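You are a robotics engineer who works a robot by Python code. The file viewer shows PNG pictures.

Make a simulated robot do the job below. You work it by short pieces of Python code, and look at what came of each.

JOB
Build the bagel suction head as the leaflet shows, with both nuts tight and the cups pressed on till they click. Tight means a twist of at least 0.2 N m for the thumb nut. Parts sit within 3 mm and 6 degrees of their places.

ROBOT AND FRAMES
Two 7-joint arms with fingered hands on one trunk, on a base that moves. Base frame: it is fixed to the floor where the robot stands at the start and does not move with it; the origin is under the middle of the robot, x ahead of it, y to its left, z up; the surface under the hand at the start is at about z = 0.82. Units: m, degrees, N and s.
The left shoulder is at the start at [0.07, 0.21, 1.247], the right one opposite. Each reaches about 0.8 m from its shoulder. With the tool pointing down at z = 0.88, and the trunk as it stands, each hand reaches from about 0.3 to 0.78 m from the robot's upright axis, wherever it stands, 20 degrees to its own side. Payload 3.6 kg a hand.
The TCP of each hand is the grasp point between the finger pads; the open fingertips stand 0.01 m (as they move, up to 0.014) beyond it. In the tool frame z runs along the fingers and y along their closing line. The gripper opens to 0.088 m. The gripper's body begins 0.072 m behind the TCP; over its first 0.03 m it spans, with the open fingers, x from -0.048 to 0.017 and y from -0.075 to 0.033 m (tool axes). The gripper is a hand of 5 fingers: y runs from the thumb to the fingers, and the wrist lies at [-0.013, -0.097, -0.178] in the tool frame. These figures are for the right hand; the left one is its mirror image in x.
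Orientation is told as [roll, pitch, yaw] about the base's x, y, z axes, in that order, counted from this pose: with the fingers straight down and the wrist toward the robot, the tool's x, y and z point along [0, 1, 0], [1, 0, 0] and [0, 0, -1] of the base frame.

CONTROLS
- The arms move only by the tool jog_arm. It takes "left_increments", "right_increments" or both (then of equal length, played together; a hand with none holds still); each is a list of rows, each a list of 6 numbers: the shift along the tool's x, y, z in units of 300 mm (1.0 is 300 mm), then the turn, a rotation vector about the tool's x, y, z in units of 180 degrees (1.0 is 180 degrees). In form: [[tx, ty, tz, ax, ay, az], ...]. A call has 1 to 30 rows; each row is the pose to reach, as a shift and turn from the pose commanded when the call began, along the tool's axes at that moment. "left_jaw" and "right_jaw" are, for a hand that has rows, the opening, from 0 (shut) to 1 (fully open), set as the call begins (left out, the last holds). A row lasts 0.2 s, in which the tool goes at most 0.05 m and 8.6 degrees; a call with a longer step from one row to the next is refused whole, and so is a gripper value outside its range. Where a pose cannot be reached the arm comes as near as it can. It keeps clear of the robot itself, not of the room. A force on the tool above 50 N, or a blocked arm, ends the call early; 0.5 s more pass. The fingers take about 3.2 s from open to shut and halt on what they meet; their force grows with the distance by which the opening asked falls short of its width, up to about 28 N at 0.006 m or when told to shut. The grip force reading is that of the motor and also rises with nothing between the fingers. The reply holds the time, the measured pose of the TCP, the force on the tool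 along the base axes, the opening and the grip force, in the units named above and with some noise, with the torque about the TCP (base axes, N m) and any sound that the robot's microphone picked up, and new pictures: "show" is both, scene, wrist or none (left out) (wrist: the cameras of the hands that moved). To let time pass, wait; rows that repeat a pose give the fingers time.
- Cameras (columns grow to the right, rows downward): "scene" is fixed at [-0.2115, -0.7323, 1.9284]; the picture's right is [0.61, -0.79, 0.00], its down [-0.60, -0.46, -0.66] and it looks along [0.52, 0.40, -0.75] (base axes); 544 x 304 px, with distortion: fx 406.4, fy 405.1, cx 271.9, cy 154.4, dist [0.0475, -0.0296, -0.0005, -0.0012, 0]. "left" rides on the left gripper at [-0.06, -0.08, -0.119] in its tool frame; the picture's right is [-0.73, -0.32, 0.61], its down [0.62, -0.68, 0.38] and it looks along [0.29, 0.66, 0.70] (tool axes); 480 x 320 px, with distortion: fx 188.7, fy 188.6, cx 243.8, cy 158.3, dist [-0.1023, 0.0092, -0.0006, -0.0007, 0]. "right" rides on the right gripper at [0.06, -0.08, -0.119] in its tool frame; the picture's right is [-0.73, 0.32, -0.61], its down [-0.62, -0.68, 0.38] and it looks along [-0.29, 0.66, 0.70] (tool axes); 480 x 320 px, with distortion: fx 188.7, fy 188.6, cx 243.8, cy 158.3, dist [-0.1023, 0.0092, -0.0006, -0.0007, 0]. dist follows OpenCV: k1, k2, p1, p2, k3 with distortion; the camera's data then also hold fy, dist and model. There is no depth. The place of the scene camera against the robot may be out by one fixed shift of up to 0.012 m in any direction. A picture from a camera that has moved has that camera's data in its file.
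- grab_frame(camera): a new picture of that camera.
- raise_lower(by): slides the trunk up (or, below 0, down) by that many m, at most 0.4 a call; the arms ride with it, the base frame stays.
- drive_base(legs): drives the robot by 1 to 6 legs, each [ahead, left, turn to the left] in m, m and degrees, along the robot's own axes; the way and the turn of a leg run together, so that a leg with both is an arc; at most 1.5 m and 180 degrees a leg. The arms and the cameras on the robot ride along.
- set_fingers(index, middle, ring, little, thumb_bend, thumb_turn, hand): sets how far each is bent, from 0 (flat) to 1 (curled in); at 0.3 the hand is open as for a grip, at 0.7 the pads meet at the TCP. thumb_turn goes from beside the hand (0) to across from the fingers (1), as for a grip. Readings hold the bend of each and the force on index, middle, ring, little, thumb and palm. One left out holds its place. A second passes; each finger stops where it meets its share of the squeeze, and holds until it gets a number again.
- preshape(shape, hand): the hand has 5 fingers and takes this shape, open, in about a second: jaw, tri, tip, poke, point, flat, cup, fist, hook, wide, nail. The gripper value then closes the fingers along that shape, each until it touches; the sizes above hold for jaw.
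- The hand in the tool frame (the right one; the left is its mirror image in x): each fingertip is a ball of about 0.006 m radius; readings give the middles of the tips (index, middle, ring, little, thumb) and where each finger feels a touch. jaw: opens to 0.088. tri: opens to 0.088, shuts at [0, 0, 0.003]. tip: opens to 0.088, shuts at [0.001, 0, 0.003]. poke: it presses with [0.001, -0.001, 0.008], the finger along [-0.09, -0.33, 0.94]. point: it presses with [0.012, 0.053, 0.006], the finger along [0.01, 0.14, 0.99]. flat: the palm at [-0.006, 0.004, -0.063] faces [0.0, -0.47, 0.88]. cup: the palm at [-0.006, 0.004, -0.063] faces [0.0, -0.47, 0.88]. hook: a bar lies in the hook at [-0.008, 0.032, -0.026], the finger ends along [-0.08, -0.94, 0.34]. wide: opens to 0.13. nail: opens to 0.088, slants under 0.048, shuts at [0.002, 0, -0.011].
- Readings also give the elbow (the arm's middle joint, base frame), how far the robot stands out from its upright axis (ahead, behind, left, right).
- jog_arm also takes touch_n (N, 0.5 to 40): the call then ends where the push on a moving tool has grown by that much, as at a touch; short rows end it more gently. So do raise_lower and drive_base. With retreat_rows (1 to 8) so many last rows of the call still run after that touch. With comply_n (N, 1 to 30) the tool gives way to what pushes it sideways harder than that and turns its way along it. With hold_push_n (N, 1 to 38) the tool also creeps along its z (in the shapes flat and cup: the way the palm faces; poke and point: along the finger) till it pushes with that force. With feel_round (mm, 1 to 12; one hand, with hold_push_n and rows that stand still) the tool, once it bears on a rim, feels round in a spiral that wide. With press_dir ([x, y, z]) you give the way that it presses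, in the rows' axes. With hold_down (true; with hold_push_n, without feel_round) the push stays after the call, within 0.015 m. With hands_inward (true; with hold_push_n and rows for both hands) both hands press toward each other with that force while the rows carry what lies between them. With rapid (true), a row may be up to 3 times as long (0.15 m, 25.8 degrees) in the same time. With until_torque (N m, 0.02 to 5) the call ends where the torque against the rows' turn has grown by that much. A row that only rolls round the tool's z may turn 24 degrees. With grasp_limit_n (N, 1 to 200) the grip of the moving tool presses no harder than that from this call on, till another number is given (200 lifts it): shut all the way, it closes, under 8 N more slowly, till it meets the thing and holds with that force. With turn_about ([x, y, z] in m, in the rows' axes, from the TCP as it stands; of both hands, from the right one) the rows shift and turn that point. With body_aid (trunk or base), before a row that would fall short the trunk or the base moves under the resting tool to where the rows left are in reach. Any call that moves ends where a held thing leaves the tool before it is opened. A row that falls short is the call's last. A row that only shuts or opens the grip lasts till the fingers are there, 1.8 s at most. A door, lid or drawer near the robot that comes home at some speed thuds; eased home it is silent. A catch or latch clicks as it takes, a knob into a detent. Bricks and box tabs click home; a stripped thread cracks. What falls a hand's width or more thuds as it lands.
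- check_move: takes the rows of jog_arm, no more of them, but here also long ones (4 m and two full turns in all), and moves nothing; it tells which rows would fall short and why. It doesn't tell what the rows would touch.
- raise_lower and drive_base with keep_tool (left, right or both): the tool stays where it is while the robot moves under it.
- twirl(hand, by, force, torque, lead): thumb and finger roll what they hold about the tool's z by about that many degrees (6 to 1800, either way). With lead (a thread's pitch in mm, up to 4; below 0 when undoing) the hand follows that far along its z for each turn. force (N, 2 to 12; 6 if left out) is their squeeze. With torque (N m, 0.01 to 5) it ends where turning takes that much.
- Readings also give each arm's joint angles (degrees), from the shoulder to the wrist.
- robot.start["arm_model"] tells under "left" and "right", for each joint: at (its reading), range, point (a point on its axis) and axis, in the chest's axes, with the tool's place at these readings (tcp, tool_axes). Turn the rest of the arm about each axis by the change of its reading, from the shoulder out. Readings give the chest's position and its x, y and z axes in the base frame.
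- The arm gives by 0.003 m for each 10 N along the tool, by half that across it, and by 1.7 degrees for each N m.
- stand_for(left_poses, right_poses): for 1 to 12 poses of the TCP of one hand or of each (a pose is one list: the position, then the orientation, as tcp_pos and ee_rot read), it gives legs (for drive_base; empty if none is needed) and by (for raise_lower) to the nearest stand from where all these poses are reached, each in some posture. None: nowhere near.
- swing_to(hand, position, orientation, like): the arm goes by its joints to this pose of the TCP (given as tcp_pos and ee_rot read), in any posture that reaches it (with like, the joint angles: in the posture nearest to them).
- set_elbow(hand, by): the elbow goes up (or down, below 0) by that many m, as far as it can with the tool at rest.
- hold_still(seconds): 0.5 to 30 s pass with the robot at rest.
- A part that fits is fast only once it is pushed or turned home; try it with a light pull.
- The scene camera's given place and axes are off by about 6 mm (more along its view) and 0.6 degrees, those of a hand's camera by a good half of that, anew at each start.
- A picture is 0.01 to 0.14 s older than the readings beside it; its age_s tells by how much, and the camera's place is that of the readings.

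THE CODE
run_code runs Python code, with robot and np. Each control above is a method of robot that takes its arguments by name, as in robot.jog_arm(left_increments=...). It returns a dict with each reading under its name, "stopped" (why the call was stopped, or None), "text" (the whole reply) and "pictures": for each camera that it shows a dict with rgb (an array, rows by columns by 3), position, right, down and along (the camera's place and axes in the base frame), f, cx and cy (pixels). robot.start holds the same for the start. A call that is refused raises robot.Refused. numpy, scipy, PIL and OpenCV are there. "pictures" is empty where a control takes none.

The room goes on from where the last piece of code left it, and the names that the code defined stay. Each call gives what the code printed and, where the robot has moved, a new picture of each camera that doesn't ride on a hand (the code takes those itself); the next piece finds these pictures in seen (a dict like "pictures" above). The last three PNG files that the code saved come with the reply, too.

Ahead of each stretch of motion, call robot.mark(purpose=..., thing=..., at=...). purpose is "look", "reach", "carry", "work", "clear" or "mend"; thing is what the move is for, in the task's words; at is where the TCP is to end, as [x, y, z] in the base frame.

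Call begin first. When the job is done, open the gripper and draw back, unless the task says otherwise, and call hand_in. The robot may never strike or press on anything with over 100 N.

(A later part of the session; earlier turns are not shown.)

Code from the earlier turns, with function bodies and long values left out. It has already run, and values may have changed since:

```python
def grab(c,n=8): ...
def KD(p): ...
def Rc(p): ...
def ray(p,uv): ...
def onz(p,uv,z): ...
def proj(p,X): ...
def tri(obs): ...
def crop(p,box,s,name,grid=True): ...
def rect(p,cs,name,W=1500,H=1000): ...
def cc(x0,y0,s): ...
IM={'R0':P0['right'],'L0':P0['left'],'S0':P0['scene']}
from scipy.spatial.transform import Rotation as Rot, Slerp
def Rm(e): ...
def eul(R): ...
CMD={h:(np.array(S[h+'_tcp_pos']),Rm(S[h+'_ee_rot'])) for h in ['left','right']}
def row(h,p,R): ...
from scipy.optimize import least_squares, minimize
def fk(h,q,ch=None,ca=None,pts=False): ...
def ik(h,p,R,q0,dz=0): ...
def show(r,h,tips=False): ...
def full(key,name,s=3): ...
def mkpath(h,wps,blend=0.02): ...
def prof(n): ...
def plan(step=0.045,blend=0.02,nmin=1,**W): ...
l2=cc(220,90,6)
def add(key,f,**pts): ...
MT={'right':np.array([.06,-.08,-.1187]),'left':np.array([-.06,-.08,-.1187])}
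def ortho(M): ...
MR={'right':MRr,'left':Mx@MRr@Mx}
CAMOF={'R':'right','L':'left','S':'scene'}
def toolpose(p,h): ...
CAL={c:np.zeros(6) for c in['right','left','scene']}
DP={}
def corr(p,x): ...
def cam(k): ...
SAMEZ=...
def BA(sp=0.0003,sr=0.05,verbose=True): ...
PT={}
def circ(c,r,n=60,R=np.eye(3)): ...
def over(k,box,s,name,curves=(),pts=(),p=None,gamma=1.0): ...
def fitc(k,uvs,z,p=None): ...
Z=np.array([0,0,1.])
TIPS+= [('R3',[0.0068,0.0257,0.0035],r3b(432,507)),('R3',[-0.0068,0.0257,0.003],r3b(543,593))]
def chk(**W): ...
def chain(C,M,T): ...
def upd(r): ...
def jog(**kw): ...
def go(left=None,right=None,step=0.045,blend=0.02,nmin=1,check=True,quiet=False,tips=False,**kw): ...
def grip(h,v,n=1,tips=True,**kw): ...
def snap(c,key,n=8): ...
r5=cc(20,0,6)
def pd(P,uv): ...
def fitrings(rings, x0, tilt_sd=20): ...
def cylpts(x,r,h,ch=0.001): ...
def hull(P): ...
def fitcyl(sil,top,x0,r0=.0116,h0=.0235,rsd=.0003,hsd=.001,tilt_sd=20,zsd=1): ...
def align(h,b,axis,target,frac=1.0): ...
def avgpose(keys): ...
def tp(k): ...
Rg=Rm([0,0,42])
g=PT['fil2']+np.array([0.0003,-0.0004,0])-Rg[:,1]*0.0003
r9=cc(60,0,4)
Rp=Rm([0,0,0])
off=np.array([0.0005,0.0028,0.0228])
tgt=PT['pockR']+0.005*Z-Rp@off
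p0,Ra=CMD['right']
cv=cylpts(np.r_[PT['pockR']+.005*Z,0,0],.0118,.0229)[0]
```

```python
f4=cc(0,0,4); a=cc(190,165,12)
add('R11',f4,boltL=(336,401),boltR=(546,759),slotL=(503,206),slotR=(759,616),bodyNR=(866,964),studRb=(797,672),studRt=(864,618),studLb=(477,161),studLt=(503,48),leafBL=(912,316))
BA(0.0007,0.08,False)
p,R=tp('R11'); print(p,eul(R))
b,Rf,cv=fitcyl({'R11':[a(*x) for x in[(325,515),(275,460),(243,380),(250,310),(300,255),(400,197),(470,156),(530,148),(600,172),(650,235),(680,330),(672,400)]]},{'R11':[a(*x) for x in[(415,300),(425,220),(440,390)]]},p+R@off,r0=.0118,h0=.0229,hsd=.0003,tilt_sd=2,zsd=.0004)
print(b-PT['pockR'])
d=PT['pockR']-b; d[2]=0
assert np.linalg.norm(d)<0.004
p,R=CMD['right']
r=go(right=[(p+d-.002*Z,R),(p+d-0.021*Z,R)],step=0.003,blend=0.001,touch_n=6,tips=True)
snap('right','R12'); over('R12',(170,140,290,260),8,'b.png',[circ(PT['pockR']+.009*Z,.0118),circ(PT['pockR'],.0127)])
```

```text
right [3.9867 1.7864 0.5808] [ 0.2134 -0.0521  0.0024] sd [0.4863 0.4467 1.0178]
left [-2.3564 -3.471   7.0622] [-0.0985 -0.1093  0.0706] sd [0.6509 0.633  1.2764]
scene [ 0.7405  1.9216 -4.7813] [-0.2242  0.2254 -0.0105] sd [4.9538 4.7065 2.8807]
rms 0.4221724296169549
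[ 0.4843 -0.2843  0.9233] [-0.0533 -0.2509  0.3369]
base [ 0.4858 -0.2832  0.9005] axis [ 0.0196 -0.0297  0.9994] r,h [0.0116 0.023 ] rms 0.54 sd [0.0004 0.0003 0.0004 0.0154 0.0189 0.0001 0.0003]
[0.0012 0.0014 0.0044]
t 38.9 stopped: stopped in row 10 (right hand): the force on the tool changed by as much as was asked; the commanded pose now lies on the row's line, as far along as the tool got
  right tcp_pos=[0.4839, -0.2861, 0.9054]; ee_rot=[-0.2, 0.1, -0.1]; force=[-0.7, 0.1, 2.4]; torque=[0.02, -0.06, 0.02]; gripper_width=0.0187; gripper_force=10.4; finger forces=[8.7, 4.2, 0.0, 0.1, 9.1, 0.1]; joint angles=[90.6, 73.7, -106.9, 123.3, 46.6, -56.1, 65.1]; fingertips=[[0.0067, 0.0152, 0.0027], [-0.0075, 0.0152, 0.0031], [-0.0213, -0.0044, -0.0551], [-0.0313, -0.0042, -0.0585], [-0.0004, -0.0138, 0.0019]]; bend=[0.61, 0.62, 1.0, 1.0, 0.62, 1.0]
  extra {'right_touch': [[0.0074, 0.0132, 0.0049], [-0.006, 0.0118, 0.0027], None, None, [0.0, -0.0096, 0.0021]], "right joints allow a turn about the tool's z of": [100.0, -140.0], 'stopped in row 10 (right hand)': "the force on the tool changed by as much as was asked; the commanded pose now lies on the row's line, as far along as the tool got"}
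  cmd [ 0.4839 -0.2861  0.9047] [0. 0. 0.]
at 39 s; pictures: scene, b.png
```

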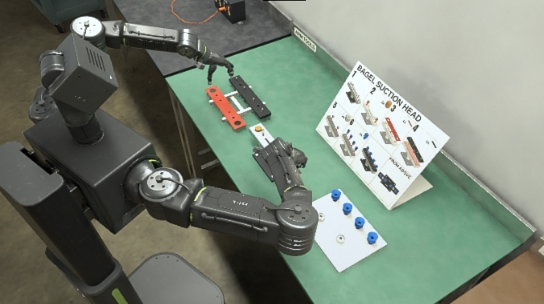

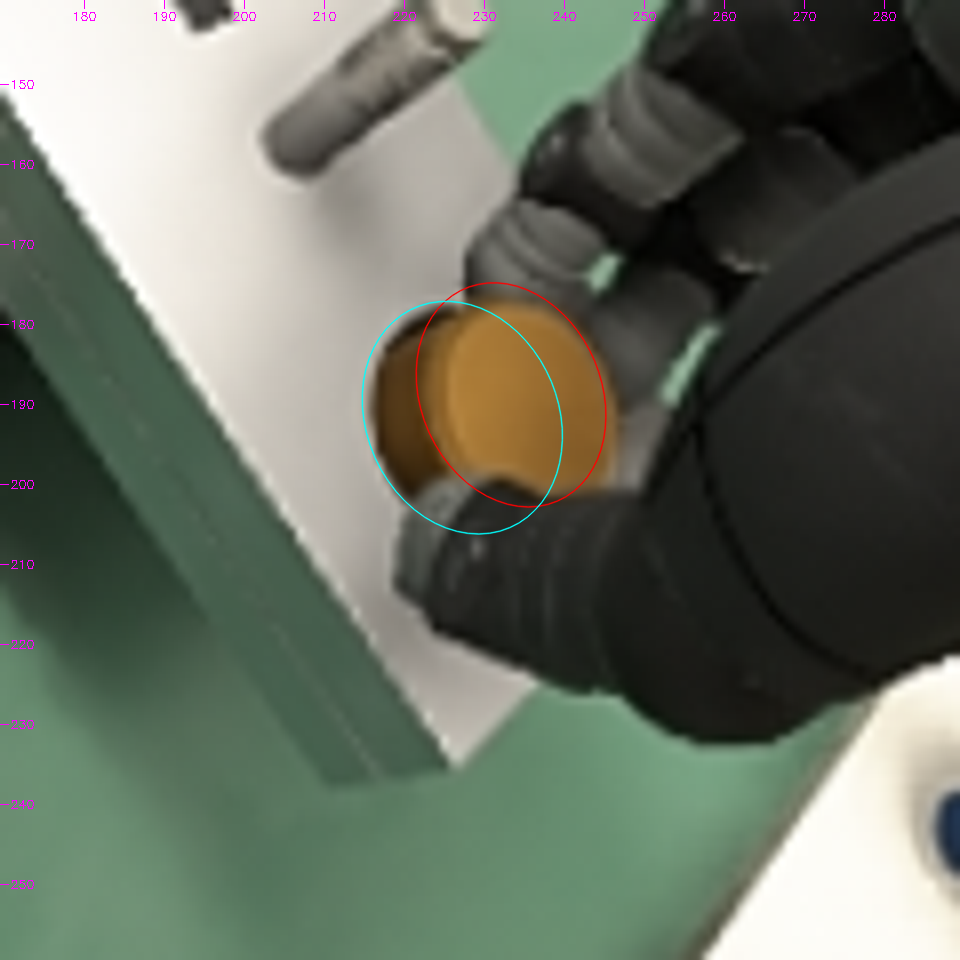

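```python
print('rail',tri([(cam('L2'),l2(897,797)),(cam('R5'),r5(183,641))]),tri([(cam('L2'),l2(846,830)),(cam('R5'),r5(159,581))]))
print('rail foot',[proj(cam('R5'),np.r_[tri([(cam('L2'),l2(897,797)),(cam('R5'),r5(183,641))])[0][:2],z]) for z in(.822,.824,.826)],r5(197,688))
for n in ['gBigR','gStudR','gAirR','gAirL','gStudL','gFR','gNR','gNL','pStudR','pStudL','pNip4','pNip3','pNip2','pockL','pockR','studLb','studRb','studLt','studRt','bodyNL','bodyFL','bodyNR','bodyFR','nut1','nut2']: print(n,PT[n])
def fitpose(D):
    A=np.array([v for v in D.values()]); B=np.array([PT[n][:2] for n in D])
    def f(x):
        R=Rm([0,0,x[2]]); return (x[:2]+A@R[:2,:2].T-B).ravel()
    s=least_squares(f,[*B.mean(0),-22],x_scale=[.001,.001,1]); print(s.x,(s.fun*1000).round(1)); return s.x
G=fitpose(dict(gBigR=(-.11,0),gStudR=(-.075,0),gAirR=(-.04,0),gAirL=(.04,0),gStudL=(.075,0),gFR=(-.135,.025),gNR=(-.135,-.025),gNL=(.135,-.025)))
PL=fitpose(dict(pStudR=(-.075,0),pStudL=(.075,0),pNip4=(-.11,0),pNip3=(-.04,0),pNip2=(.04,0),pFR=(-.135,.025)))
B=fitpose(dict(pockL=(.11,0),pockR=(-.11,0),studLb=(.075,0),studRb=(-.075,0),bodyNL=(.135,-.025),bodyFL=(.135,.025),bodyNR=(-.135,-.025),bodyFR=(-.135,.025),slotL=(.06,0),slotR=(-.06,0)))
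def vcam(h,p,R):
    q=dict(IM['R0' if h=='right' else 'L0']); q['position']=np.array(p)+R@MT[h]; q['right'],q['down'],q['along']=MR[h]@R.T; return corr(q,CAL[h])
for z in[.90,.93,.96]:
  for yaw in[0,20,35]:
    print(z,yaw,proj(vcam('right',[.427,-.442,z],Rm([0,0,yaw])),[PT['studLt']+.02*Z,PT['studRt']+.02*Z]).round(0).ravel())
print(proj(vcam('left',[B[0],B[1],.94],Rm([0,0,B[2]])),[PT['studLt'],PT['studRt'],PT['bodyNR'],PT['bodyNL'],PT['boltL'],PT['boltR']]))
```

```text
rail (array([0.5708, 0.0974, 0.835 ]), [0.1, 0.1]) (array([0.5754, 0.1081, 0.836 ]), [0.4, 0.4])
rail foot [array([[ 51.6116, 113.5903]]), array([[ 51.3606, 112.5202]]), array([[ 51.1075, 111.4344]])] (52.333333333333336, 114.16666666666667)
gBigR [0.5904 0.0396 0.8392]
gStudR [0.6039 0.072  0.8392]
gAirR [0.617  0.1042 0.8392]
gAirL [0.6475 0.1786 0.8391]
gStudL [0.6627 0.2135 0.837 ]
gFR [0.6044 0.0068 0.8391]
gNR [0.5576 0.0257 0.8391]
gNL [0.6595 0.2761 0.8391]
pStudR [0.7056 0.0304 0.8493]
pStudL [0.7624 0.1692 0.8493]
pNip4 [ 0.6926 -0.0018  0.8611]
pNip3 [0.7189 0.0633 0.8611]
pNip2 [0.7491 0.1373 0.8611]
pockL [ 0.5681 -0.0808  0.8961]
pockR [ 0.4846 -0.2847  0.8961]
studLb [ 0.5554 -0.1136  0.8961]
studRb [ 0.4987 -0.253   0.8961]
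studLt [ 0.5539 -0.1147  0.9284]
studRt [ 0.4982 -0.2529  0.9268]
bodyNL [ 0.5548 -0.0487  0.896 ]
bodyFL [ 0.6009 -0.0673  0.896 ]
bodyNR [ 0.4524 -0.2989  0.8961]
bodyFR [ 0.499  -0.3175  0.8961]
nut1 [ 0.4272 -0.4421  0.8465]
nut2 [ 0.3988 -0.5307  0.8464]
[  0.6323   0.1417 -22.2405] [ 0.3  0.3  0.1  0.3  0.2  0.5 -0.   0.2 -1.9 -2.4  0.   0.5  0.6  0.5  0.8  0.1]
[  0.734    0.1001 -22.3203] [-0.   0.3  0.1  0.3 -0.3  0.2 -0.1 -0.1  0.1 -0.1  0.3 -0.5]
[  0.5267  -0.1831 -22.2199] [ 0.2 -0.5  0.6 -0.2 -0.3 -0.1 -0.3  0.5 -0.1  0.1 -0.  -0.2  0.2  0.3 -0.1  0.  -0.   0.3 -0.  -0.2]
0.9 0 [ -19. -266.  119.  -53.]
0.9 20 [171. -81. 195. -24.]
0.9 35 [228. -42. 237.   2.]
0.93 0 [  37. -132.  111.  -16.]
0.93 20 [163. -58. 182.   3.]
0.93 35 [217. -25. 223.  24.]
0.96 0 [ 51. -78. 105.  15.]
0.96 20 [155. -38. 172.  26.]
0.96 35 [208.  -9. 211.  43.]
[[201.1752 244.785 ]
 [338.0351 143.9362]
 [434.367  132.0794]
 [192.625  290.8982]
 [278.7244 271.6613]
 [366.6702 219.9699]]
at 39 s; pictures: none, as the robot has not moved
```

```python
SAMEZ[5].append('gStudL')
for xy in[(.427,-.442),(.41,-.41),(.40,-.38)]:
 for z in[.98,1.01]:
  for yaw in[0,20]:
    print(xy,z,yaw,proj(vcam('right',[*xy,z],Rm([0,0,yaw])),[PT['studLt']+.01*Z,PT['studRt']+.01*Z,PT['bodyNL']+.04*Z]).round(0).ravel())
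```

```text
(0.427, -0.442) 0.98 0 [  55.  -46.  102.   40.   -7. -102.]
(0.427, -0.442) 0.98 20 [149. -19. 163.  46. 130. -42.]
(0.427, -0.442) 1.01 0 [ 56. -21.  99.  61.  13. -58.]
(0.427, -0.442) 1.01 20 [143.  -2. 156.  63. 126. -25.]
(0.41, -0.41) 0.98 0 [ 86. -30. 137.  55.  47. -63.]
(0.41, -0.41) 0.98 20 [168.  -4. 187.  65. 148. -29.]
(0.41, -0.41) 1.01 0 [ 84.  -8. 131.  74.  50. -36.]
(0.41, -0.41) 1.01 20 [161.  12. 179.  80. 143. -12.]
(0.4, -0.38) 0.98 0 [109. -16. 163.  70.  73. -45.]
(0.4, -0.38) 0.98 20 [182.  10. 205.  82. 162. -16.]
(0.4, -0.38) 1.01 0 [105.   4. 156.  87.  72. -23.]
(0.4, -0.38) 1.01 20 [175.  25. 196.  96. 156.  -0.]
at 39 s; pictures: none, as the robot has not moved
```

```python
p,R=CMD['right']
robot.mark(purpose='clear',thing='second brass filter',at=[.41,-.40,1.02])
r=grip('right',0.45,tips=False)
RG=Rm([0,0,G[2]]); gg=np.r_[G[:2],0.840]-RG[:,1]*0.001
robot.mark(purpose='reach',thing='red gasket',at=gg.tolist())
upd(robot.preshape(shape='tri',hand='left'))
CMD['left']=(np.array([0.625,0.1375,0.9805]),Rm([0,0,-22.4]))
r=go(right=[(np.r_[p[:2],0.96],Rm([0,0,2])),([.41,-.40,1.02],Rm([0,0,20]))],left=[(gg+.06*Z,RG),(gg+.018*Z,RG)],left_jaw=0.75,tips=True)
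snap('right','R13');snap('left','L13')
over('L13',(180,0,480,320),4,'a.png',pts=[PT[n] for n in PT if n[0] in 'gp' and n[:4]!='pock'])
over('R13',(80,0,280,180),6,'b.png',[circ(PT['pockR']+.0085*Z,.0118),circ(PT['pockL']+.0085*Z,.0118)],pts=[PT[n] for n in PT if n[0] in 'bs'])
print(tp('L13')[0],eul(tp('L13')[1]))
```

```text
t 40.7 stopped: None
  right tcp_pos=[0.4837, -0.2864, 0.9052]; ee_rot=[-0.3, 0.1, -0.1]; force=[1.2, -1.4, 2.7]; torque=[0.02, -0.09, -0.03]; gripper_width=0.0423; gripper_force=0.1; finger forces=[2.9, 0.0, 0.0, 0.0, 0.0, 0.1]; joint angles=[90.5, 73.7, -106.9, 123.4, 46.5, -56.2, 65.2]
  extra {'left_mean force': [-0.05, -0.09, -0.12], 'right_mean force': [-0.08, 0.06, 1.85], 'right_touch': [[0.0115, 0.0313, 0.0105], None, None, None, None], "right joints allow a turn about the tool's z of": [100.0, -140.0]}
t 43.8 stopped: None
  left tcp_pos=[0.6302, 0.1418, 0.8597]; ee_rot=[-0.1, 0.1, -22.3]; force=[-1.0, -0.2, 0.9]; torque=[0.0, -0.01, 0.01]; gripper_width=0.0663; gripper_force=0.1; finger forces=[0.0, 0.0, 0.0, 0.1, 0.0, 0.0]; joint angles=[90.1, 35.0, -114.1, 81.9, 68.0, -34.2, 41.2]; fingertips=[[-0.0077, 0.0384, 0.0023], [0.0074, 0.0394, 0.0028], [0.0211, -0.0061, -0.0454], [0.031, -0.0069, -0.0517], [-0.0002, -0.0396, 0.0037]]; bend=[0.4, 0.4, 0.95, 0.96, 0.4, 0.98]
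  right tcp_pos=[0.4121, -0.4015, 1.0229]; ee_rot=[0.2, 0.0, 20.2]; force=[-0.2, 0.2, 1.0]; torque=[-0.01, 0.02, 0.03]; gripper_width=0.0397; gripper_force=0.0; finger forces=[0.0, 0.1, 0.0, 0.1, 0.0, 0.0]; joint angles=[104.5, 100.9, -95.6, 120.7, 92.2, -61.7, -0.1]; fingertips=[[0.0067, 0.0263, 0.0043], [-0.0066, 0.0263, 0.0027], [-0.0212, -0.0052, -0.0462], [-0.0312, -0.0069, -0.0521], [-0.0001, -0.0271, 0.0016]]; bend=[0.51, 0.52, 0.95, 0.96, 0.5, 1.0]
  extra {"left joints allow a turn about the tool's z of": [10.0, -110.0], "right joints allow a turn about the tool's z of": [40.0, -50.0]}
  cmd [0.6314 0.1421 0.858 ] [  0.     0.   -22.24]
  cmd [ 0.41 -0.4   1.02] [ 0.  0. 20.]
[0.6296 0.1417 0.8601] [ -0.0526   0.0564 -22.2437]
at 44 s; pictures: scene, a.png, b.png
```

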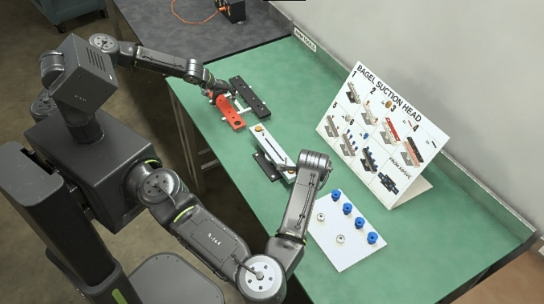

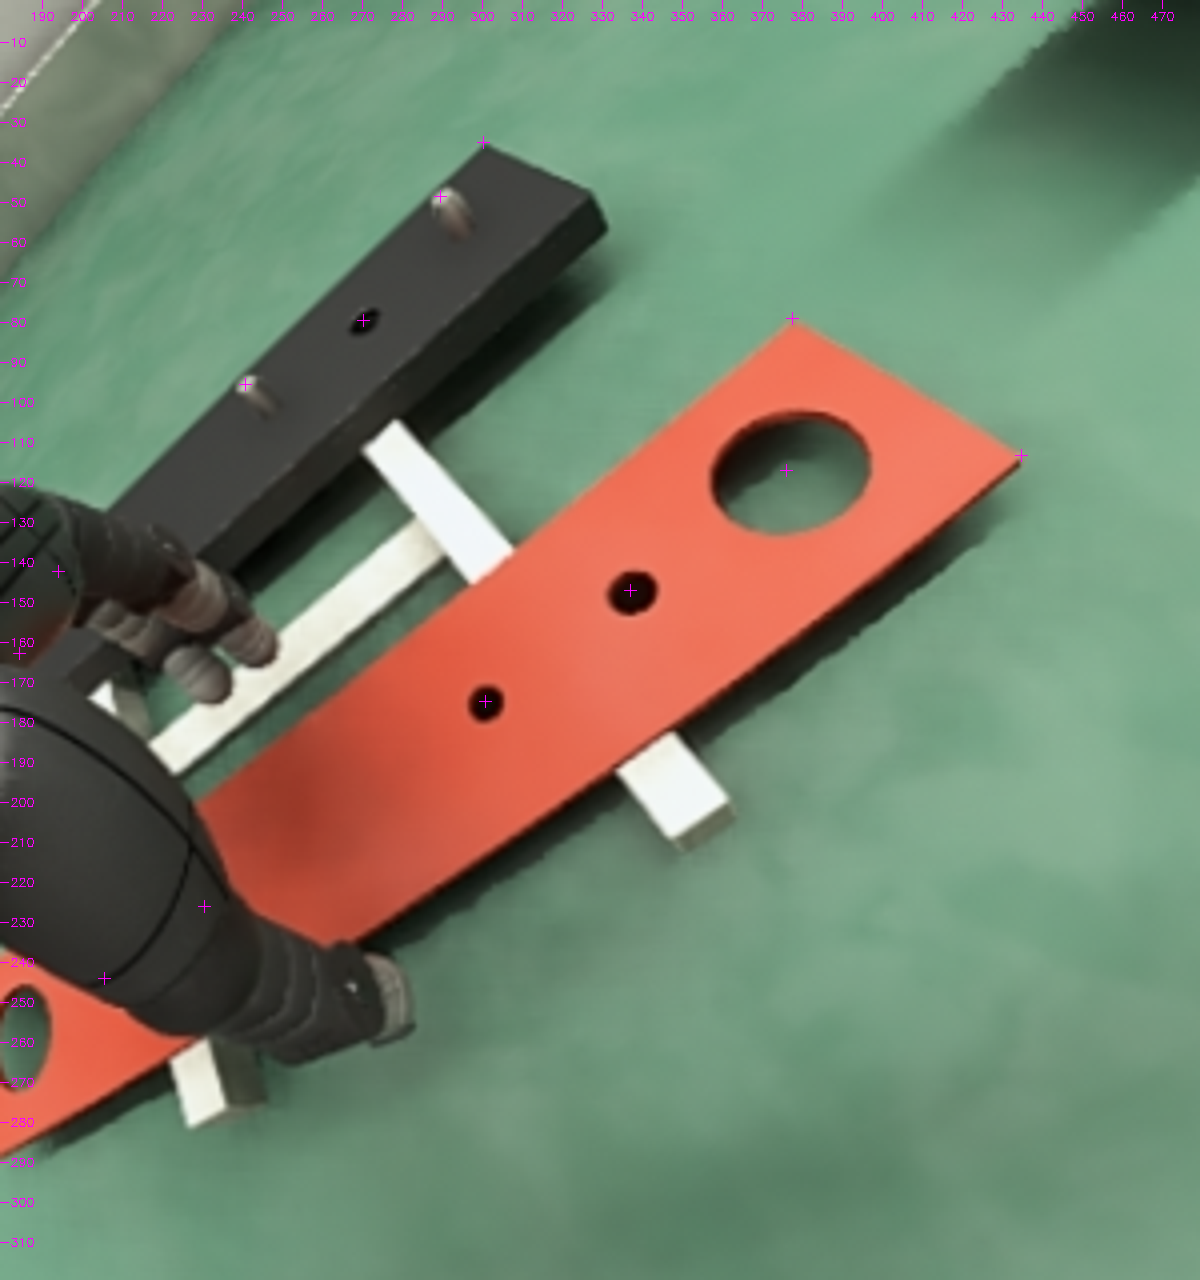

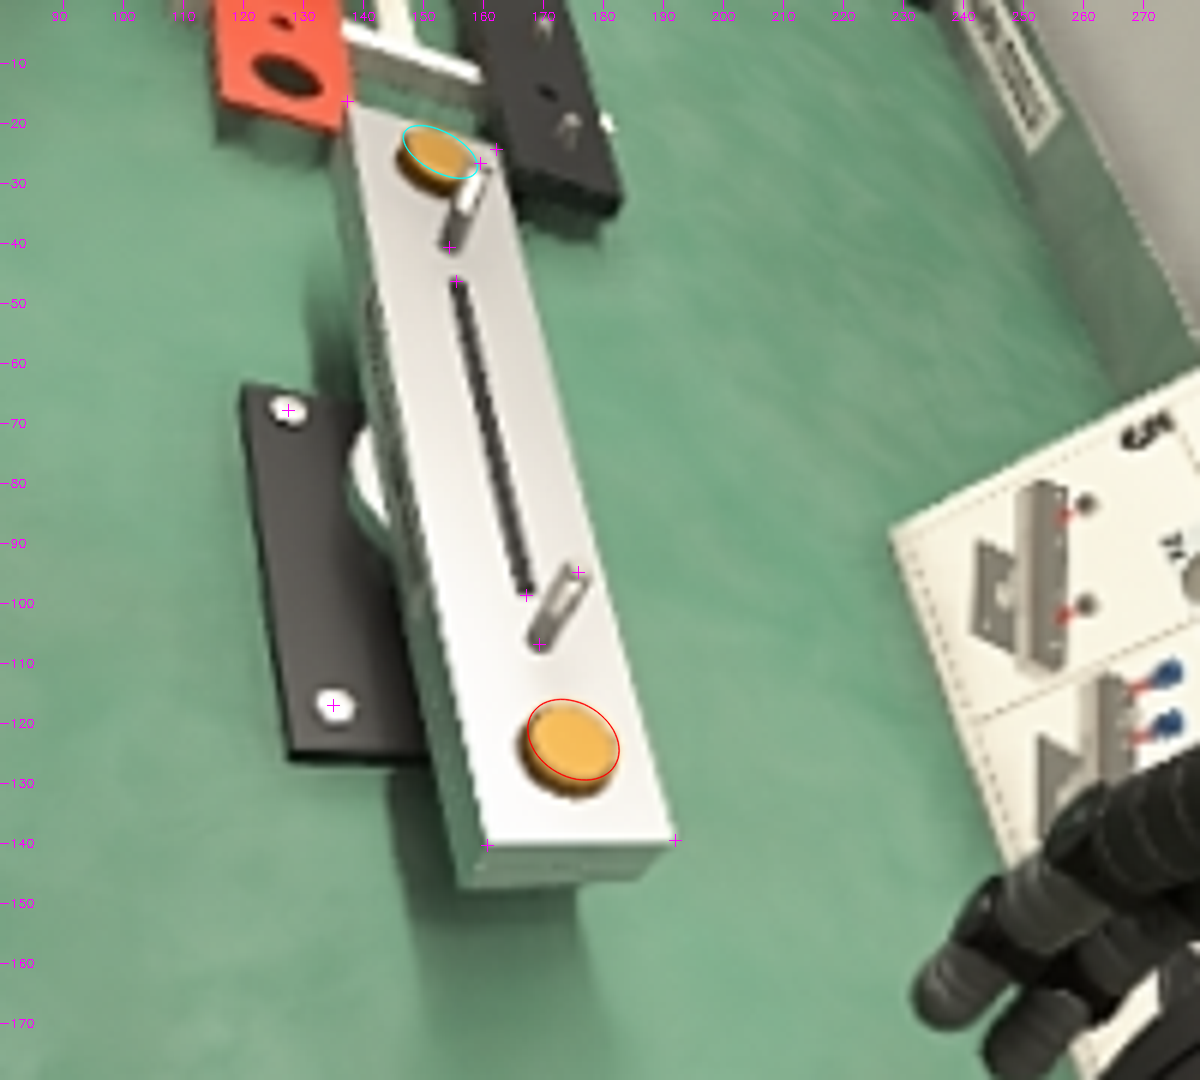

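```python
a=cc(180,0,4); b_=cc(80,0,6)
add('L13',a,gAirR=(486,703),gStudR=(632,592),gBigR=(789,472),gFR=(795,320),gNR=(1022,456),pStudR=(364,321),pFR=(485,144),pNip4=(444,198),pNip3=(247,385))
add('R13',b_,boltL=(288,409),boltR=(335,706),slotL=(457,280),slotR=(526,596),bodyNR=(490,844),bodyFR=(676,841),gBigR=(286,77),gStudR=(282,22),pStudR=(548,93),studRb=(539,644),studLb=(449,246),leafBL=(888,531))
TIPS+=[('L13',[-0.007,0.0391,0.0028],a(258,645)),('L13',[0.007,0.0391,0.0028],a(212,683))]
BA(0.0007,0.08,False)
GD=dict(gBigR=(-.11,0),gStudR=(-.075,0),gAirR=(-.04,0),gAirL=(.04,0),gStudL=(.075,0),gFR=(-.135,.025),gNR=(-.135,-.025),gNL=(.135,-.025))
G=fitpose(GD); p,R=tp('L13'); print(p,eul(R),PT['gAirR'])
zg=PT['gAirR'][2]
RG=Rm([0,0,G[2]]); gg=np.r_[G[:2],zg-0.0015+0.0028-0.0006]-RG[:,1]*0.001
print(gg)
pc,Rc_=CMD['left']
r=go(left=[(pc+gg-p+.008*Z,RG),(pc+gg-p,RG)],step=0.012,blend=0.004,tips=True)
snap('left','L14'); print(tp('L14')[0])
over('L14',(180,0,480,320),4,'a.png',pts=[PT[n] for n in PT if n[0] in 'gp' and n[:4]!='pock'])
```

```text
right [4.0374 1.7264 0.7764] [ 0.191  -0.061   0.0109] sd [0.4764 0.4298 0.9569]
left [-2.6258 -3.6916  7.3092] [-0.0869 -0.0694  0.0727] sd [0.5283 0.4887 1.2119]
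scene [ 0.869   1.7608 -4.4664] [-0.2316  0.2289  0.0075] sd [4.8373 4.6117 2.8095]
rms 0.42165549693586646
[  0.6324   0.1413 -22.2117] [ 0.3 -0.  -0.1 -0.  -0.1  0.  -0.3 -0.1 -0.5 -0.2  0.   0.3  0.3  0.3  0.4 -0.2]
[0.6298 0.1417 0.8603] [ -0.0599   0.0387 -22.2384] [0.6174 0.1043 0.839 ]
[0.6315 0.1417 0.8397]
t 44.8 stopped: None
  left tcp_pos=[0.6327, 0.1414, 0.8382]; ee_rot=[-0.1, 0.1, -22.3]; force=[0.3, -1.2, -0.4]; torque=[-0.01, 0.02, -0.01]; gripper_width=0.0663; gripper_force=0.1; finger forces=[0.1, 0.0, 0.0, 0.1, 0.1, 0.0]; joint angles=[87.2, 33.6, -114.0, 78.9, 66.7, -32.3, 41.1]; fingertips=[[-0.0077, 0.0384, 0.0023], [0.0074, 0.0394, 0.0028], [0.0211, -0.0061, -0.0454], [0.031, -0.0069, -0.0517], [-0.0002, -0.0396, 0.0037]]; bend=[0.4, 0.4, 0.95, 0.96, 0.4, 0.98]
  extra {"left joints allow a turn about the tool's z of": [0.0, -110.0]}
  cmd [0.6331 0.1421 0.8374] [  0.     0.   -22.21]
[0.6323 0.1405 0.8373]
at 45 s; pictures: scene, a.png
```

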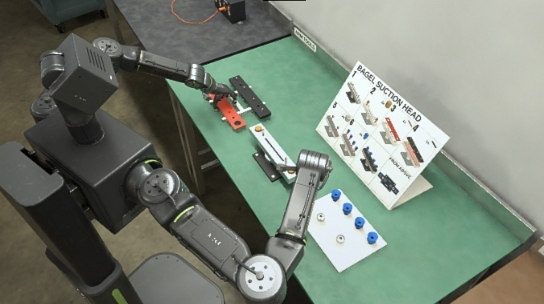

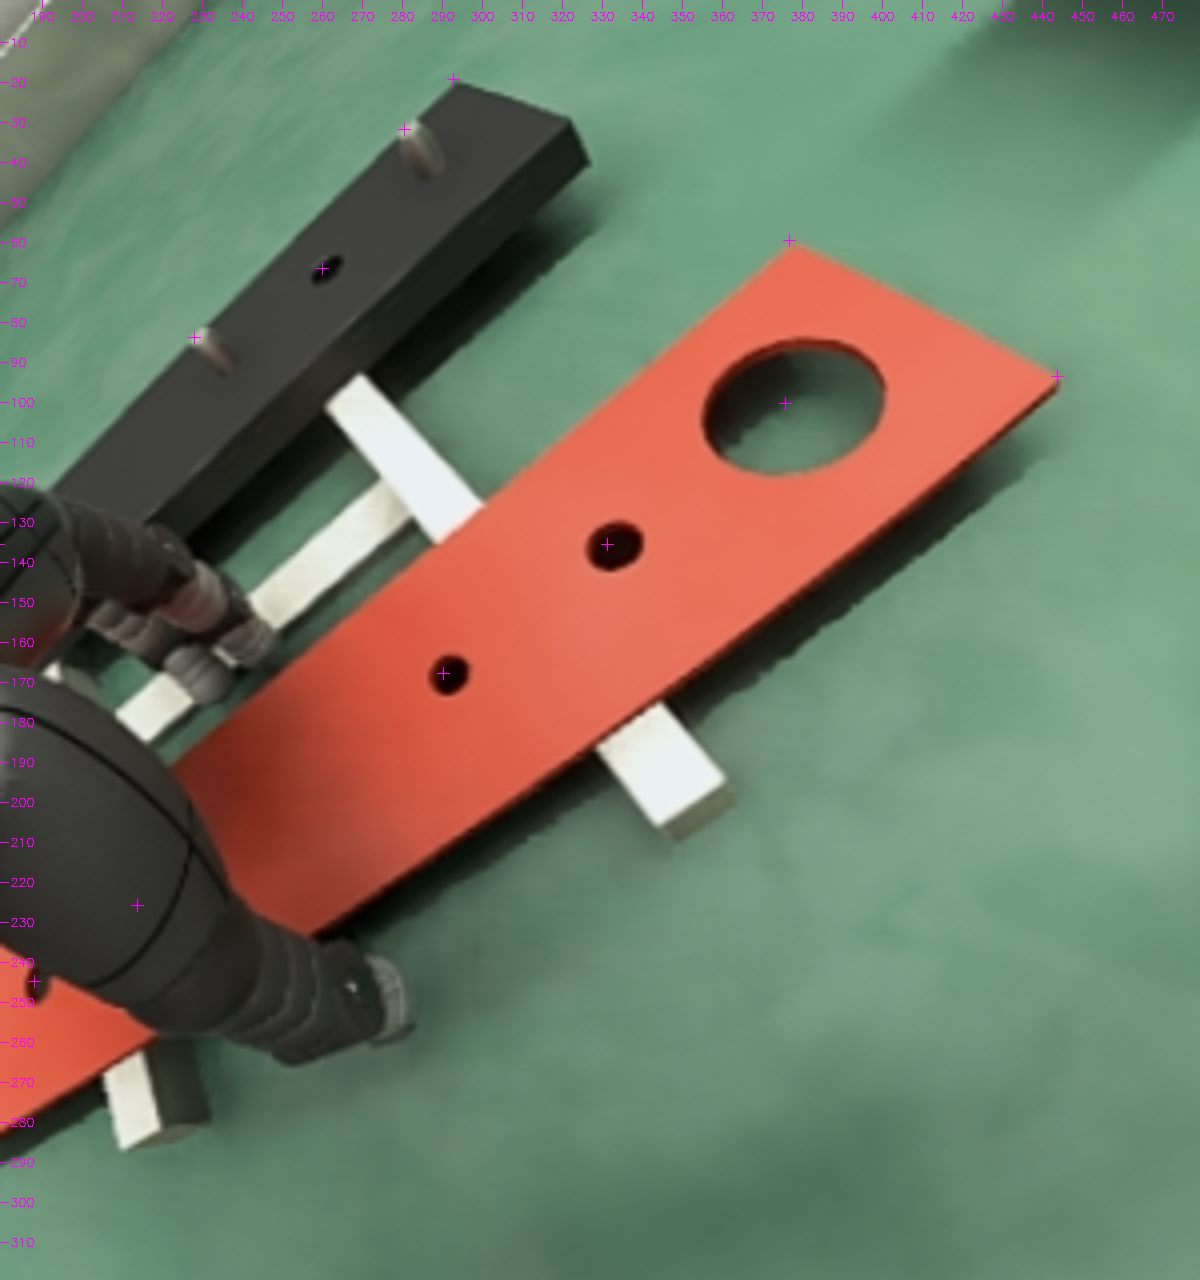

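```python
def loc(k,f,sp=0.0008,sr=0.08,**pts):
    X=np.array([PT[n] for n in pts]); U=np.array([f(*v) for v in pts.values()]); c=CAL[CAMOF[k[0]]]
    s=least_squares(lambda x:np.r_[((proj(corr(IM[k],c+x),X)-U)/.4).ravel(),x[:3]/sp,np.degrees(x[3:])/sr],np.zeros(6),x_scale=.001)
    DP[k]=s.x; p,R=tp(k); print('loc',k,p,eul(R).round(2),'res',(s.fun[:-6]*.4).round(1)); return p,R
p,R=loc('L14',a,gAirR=(449,675),gStudR=(614,546),gBigR=(791,405),gFR=(793,240),gNR=(1060,378),pStudR=(327,269),pFR=(457,81))
dz=float(np.clip(0.8392-p[2],0,0.002)); print(dz)
pc,Rc_=CMD['left']
r=jog(left_increments=[row('left',pc+dz*Z,Rc_)]*6,left_jaw=0.0455/0.088); show(r,'left',True)
snap('left','L15'); print(tp('L15')[0])
over('L15',(180,0,480,320),4,'a.png',pts=[PT[n] for n in PT if n[0] in 'gp' and n[:4]!='pock'])
```

```text
loc L14 [0.6328 0.141  0.8381] [ -0.09  -0.08 -22.36] res [ 0.  -0.2 -0.3 -0.1 -0.2  0.   0.2  0.4  0.2 -0.  -0.2  0.  -0.1 -0.2]
0.0011196115726720413
t 46.5 stopped: None
  left tcp_pos=[0.6334, 0.1421, 0.8391]; ee_rot=[-0.1, 0.1, -22.3]; force=[0.7, 0.4, -0.7]; torque=[0.01, 0.0, 0.02]; gripper_width=0.0301; gripper_force=1.5; finger forces=[0.9, 0.0, 0.1, 0.0, 1.0, 0.1]; joint angles=[87.3, 33.6, -113.9, 78.9, 66.9, -32.4, 40.9]; fingertips=[[-0.0067, 0.0207, 0.003], [0.0071, 0.0202, 0.0029], [0.0204, -0.0065, -0.0522], [0.0299, -0.0067, -0.0569], [0.0002, -0.0198, 0.0023]]; bend=[0.57, 0.58, 1.0, 1.0, 0.57, 1.0]
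  extra {'left_mean force': [0.07, 0.07, 0.02], 'left_touch': [[-0.0076, 0.0272, -0.0281], None, None, None, [-0.0005, -0.0142, -0.0005]], 'right_mean force': [-0.07, -0.1, 0.13], "left joints allow a turn about the tool's z of": [0.0, -110.0]}
[0.6333 0.141  0.8388]
at 47 s; pictures: scene, a.png
```

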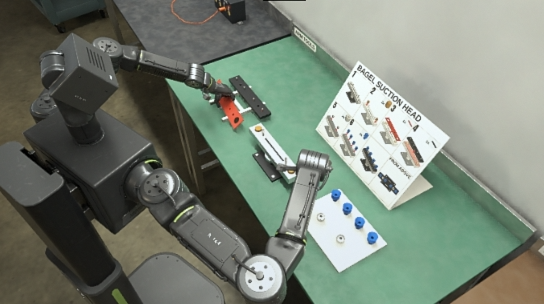

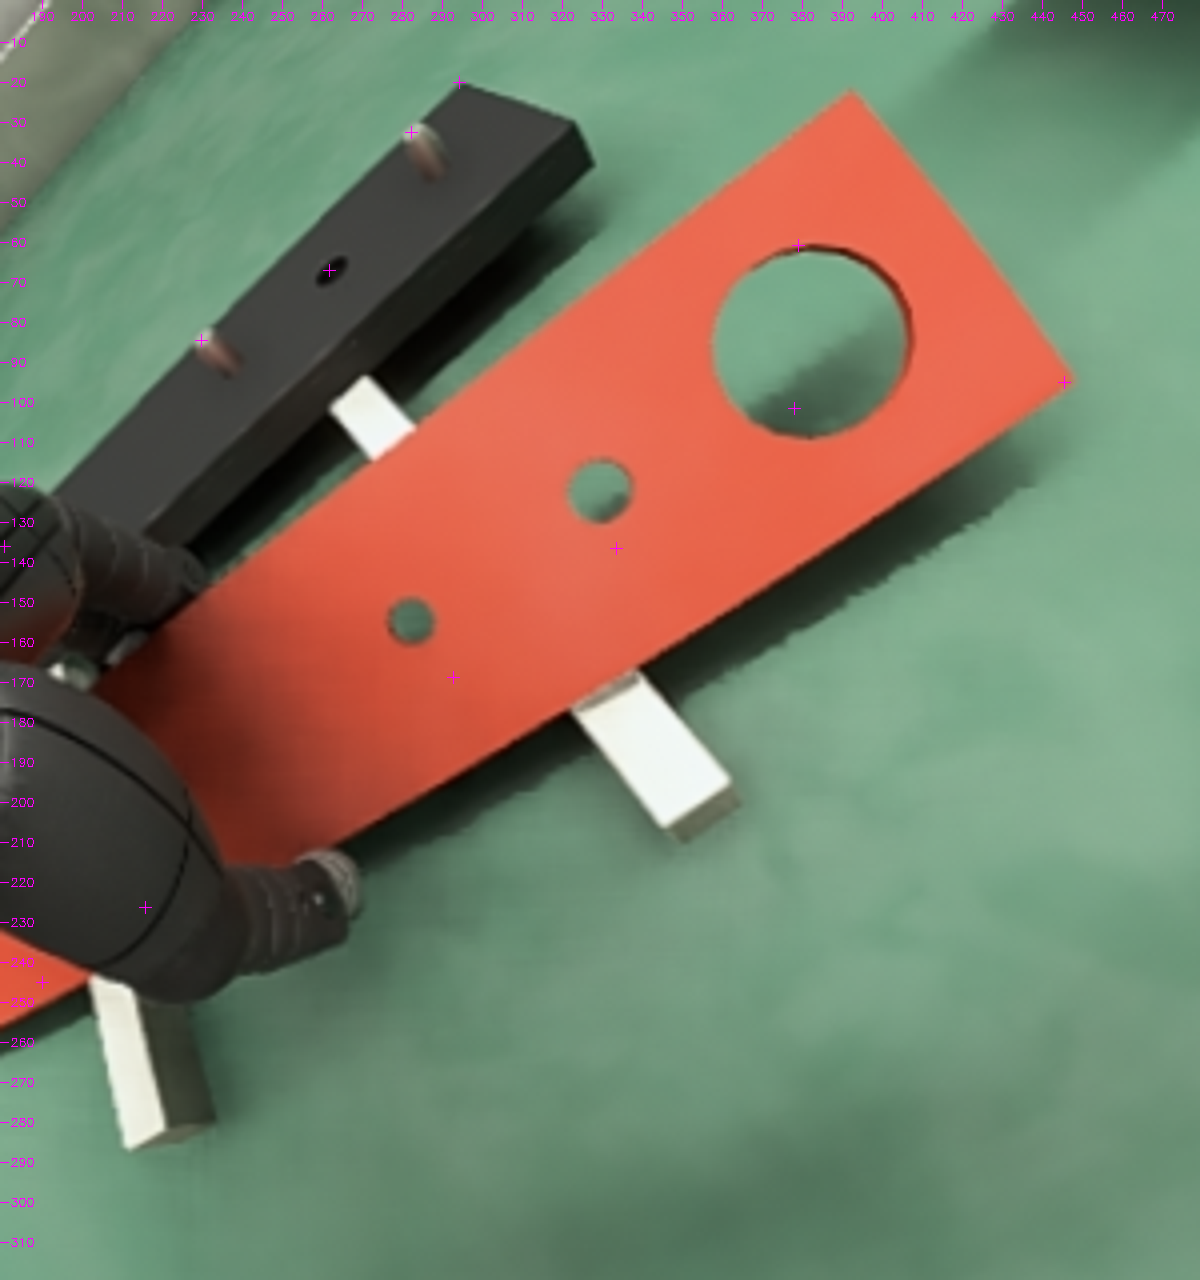

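```python
GM={k:np.array([*v,0.]) for k,v in GD.items()}; GM['gBigL']=np.array([.11,0,0]); GM['gFL']=np.array([.135,.025,0])
def fit6(obs,p0,R0_,M,sp=1,sr=100):
    def pose(x): return p0+x[:3], Rot.from_rotvec(x[3:]).as_matrix()@R0_
    def f(x):
        p,R=pose(x); return np.r_[np.concatenate([(proj(cam(k),p+R@M[n])[0]-uv)/.4 for k,n,uv in obs]),x[:3]/sp,np.degrees(x[3:])/sr]
    s=least_squares(f,np.zeros(6),x_scale=[.001]*3+[.02]*3); sd=np.sqrt(np.diag(np.linalg.inv(s.jac.T@s.jac)))
    p,R=pose(s.x); print('pose',p,'rel',Rot.from_matrix(Rm([0,0,B[2]]).T@R).as_rotvec(degrees=True).round(2),'res',(s.fun[:-6]*.4).round(1),'sd',(sd[:3]*1000).round(1),np.degrees(sd[3:]).round(1)); return p,R
def ob(k,f,**pts): return [(k,n,np.array(f(*v))) for n,v in pts.items()]
pg,Rg_=fit6(ob('L15',a,gAirR=(411,621),gStudR=(600,490),gBigR=(811,342),gFR=(852,88),gNR=(1077,380)),np.r_[G[:2],.85],RG,GM)
p,R=tp('L15'); print(R.T@(pg+Rg_@[0,.025,.003]-p),R.T@(pg+Rg_@[0,-.025,0]-p),pg+Rg_@[0,-.025,.003])
snap('left','L16');snap('scene','S16'); full('L16','a.png'); crop(IM['S16'],(190,60,290,140),10,'b.png')
```

```text
pose [0.6392 0.1361 0.8541] rel [-36.42  -3.36   5.97] res [ 0.  -0.1 -0.2  0.2  0.2 -0.1 -0.1  0.  -0.1  0. ] sd [0.9 0.5 1.3] [0.7 0.6 0.3]
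[-0.0045  0.0291 -0.0277] [-0.0003 -0.0127 -0.0005] [0.623  0.1446 0.8369]
at 47 s; pictures: a.png, b.png
```

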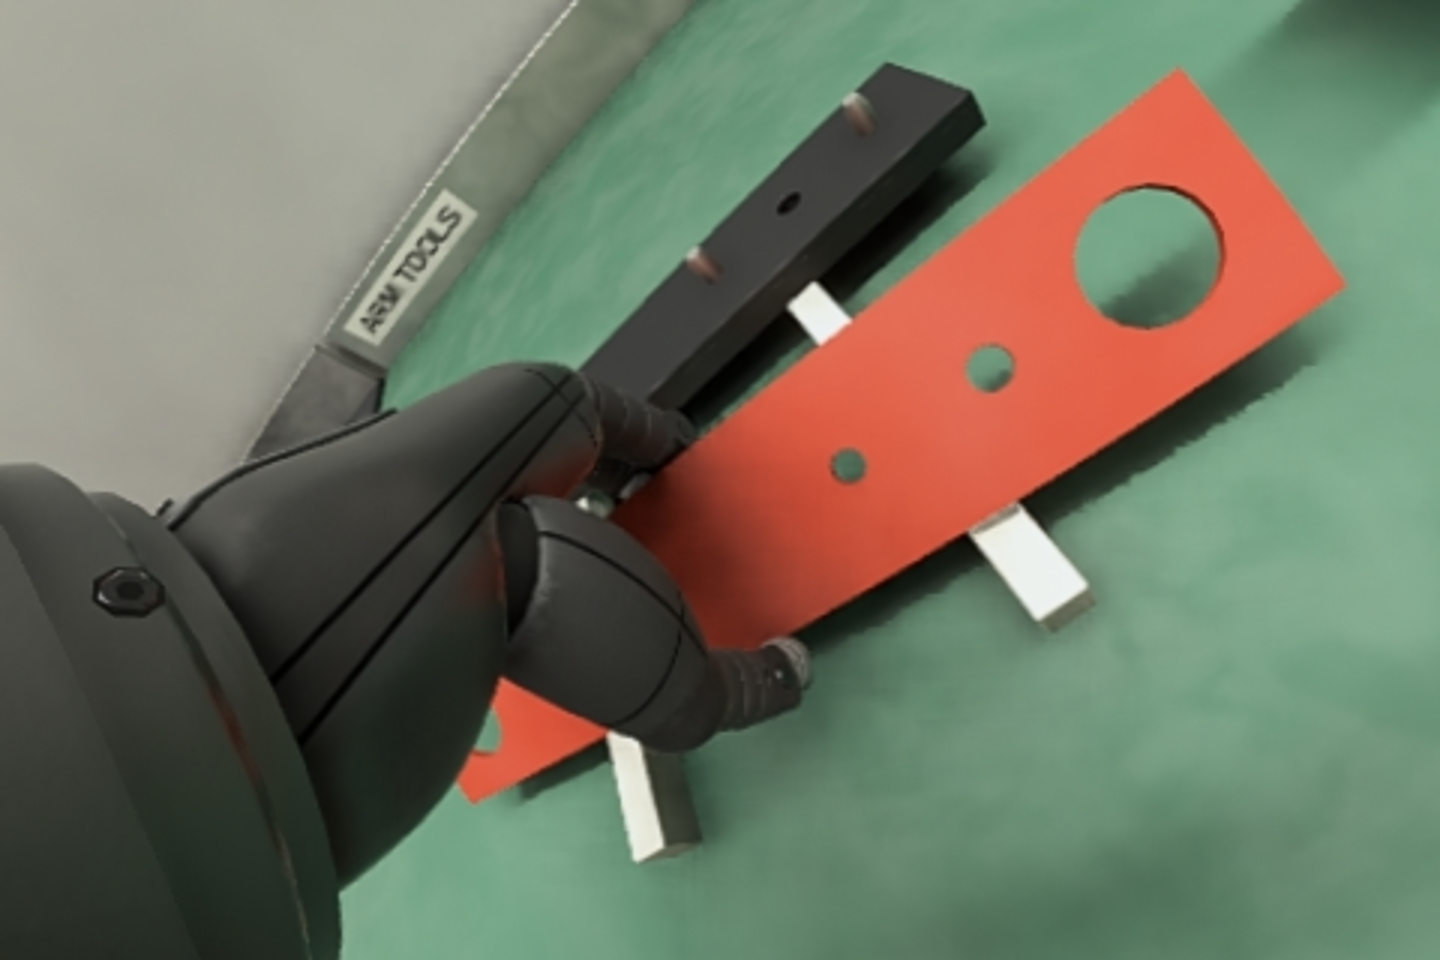

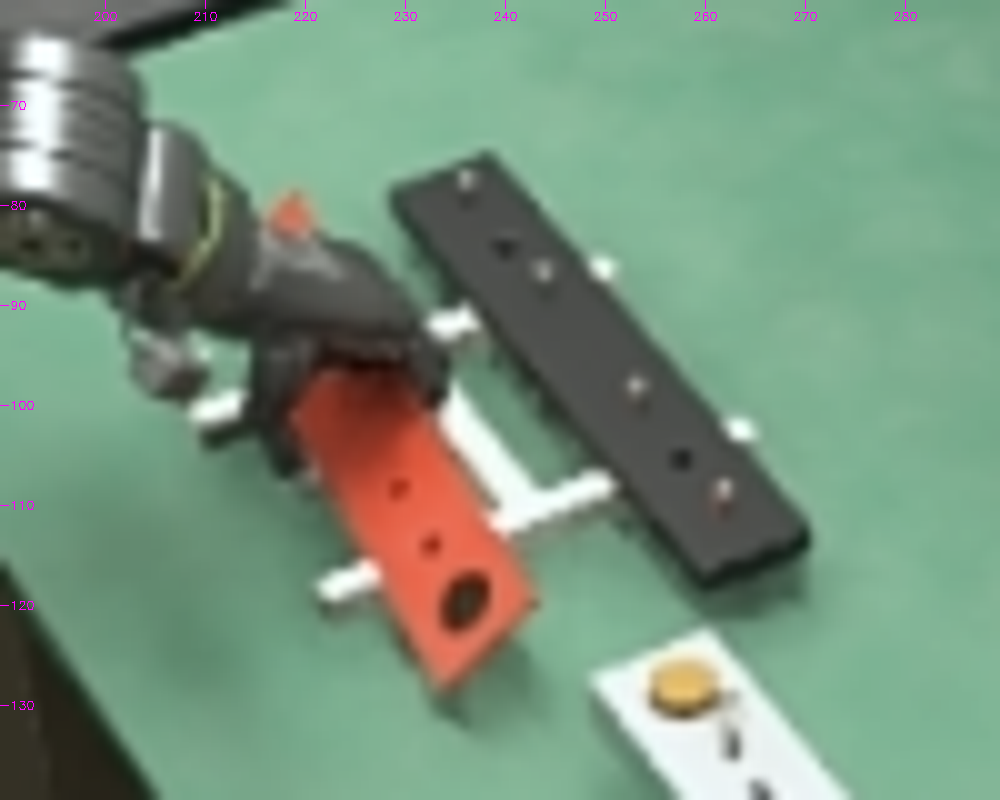

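```python
def lineplane(k,u1,u2):
    o,d1=ray(cam(k),u1); _,d2=ray(cam(k),u2); return o,np.cross(d1,d2)
o,n=lineplane('R5',r5(438,178),r5(618,497))
for u in[l2(296,746),l2(611,523)]:
    o2,d=ray(cam('L2'),u); X=o2+d*(n@(o-o2))/(n@d); print('crossbar',X,RG.T@(X-np.r_[G[:2],.839]))
pc,Rc_=CMD['left']
robot.mark(purpose='mend',thing='red gasket',at=(pc+Rc_[:,1]*0.004).tolist())
rows=[row('left',pc+(Rc_[:,1]*0.004+0.0015*Z)*u,Rc_) for u in np.clip(np.linspace(-.3,1.1,11),0,1)]
r=jog(left_increments=rows,left_jaw=0.076/0.088); show(r,'left',True)
snap('left','L17'); print(tp('L17')[0])
over('L17',(180,0,480,320),4,'a.png',pts=[PT[n] for n in PT if n[0] in 'gp' and n[:4]!='pock'])
```

```text
crossbar [0.6919 0.1691 0.8317] [0.0482 0.0446 0.0073]
crossbar [0.6571 0.0759 0.824 ] [-0.0512  0.0477  0.015 ]
t 50.1 stopped: None
  left tcp_pos=[0.6362, 0.1404, 0.841]; ee_rot=[-0.2, -0.1, -22.2]; force=[0.3, -0.3, 0.1]; torque=[0.03, 0.02, -0.02]; gripper_width=0.077; gripper_force=0.1; finger forces=[0.0, 0.0, 0.0, 0.1, 0.1, 0.0]; joint angles=[87.3, 33.1, -113.7, 78.0, 67.8, -32.4, 40.1]; fingertips=[[-0.0074, 0.0437, 0.0044], [0.0065, 0.0439, 0.003], [0.0201, -0.0067, -0.0472], [0.0308, -0.0066, -0.0518], [0.0, -0.0442, 0.0026]]; bend=[0.35, 0.36, 0.95, 0.96, 0.35, 0.98]
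  extra {"left joints allow a turn about the tool's z of": [0.0, -100.0]}
[0.6386 0.1393 0.8396]
at 50 s; pictures: scene, a.png
```

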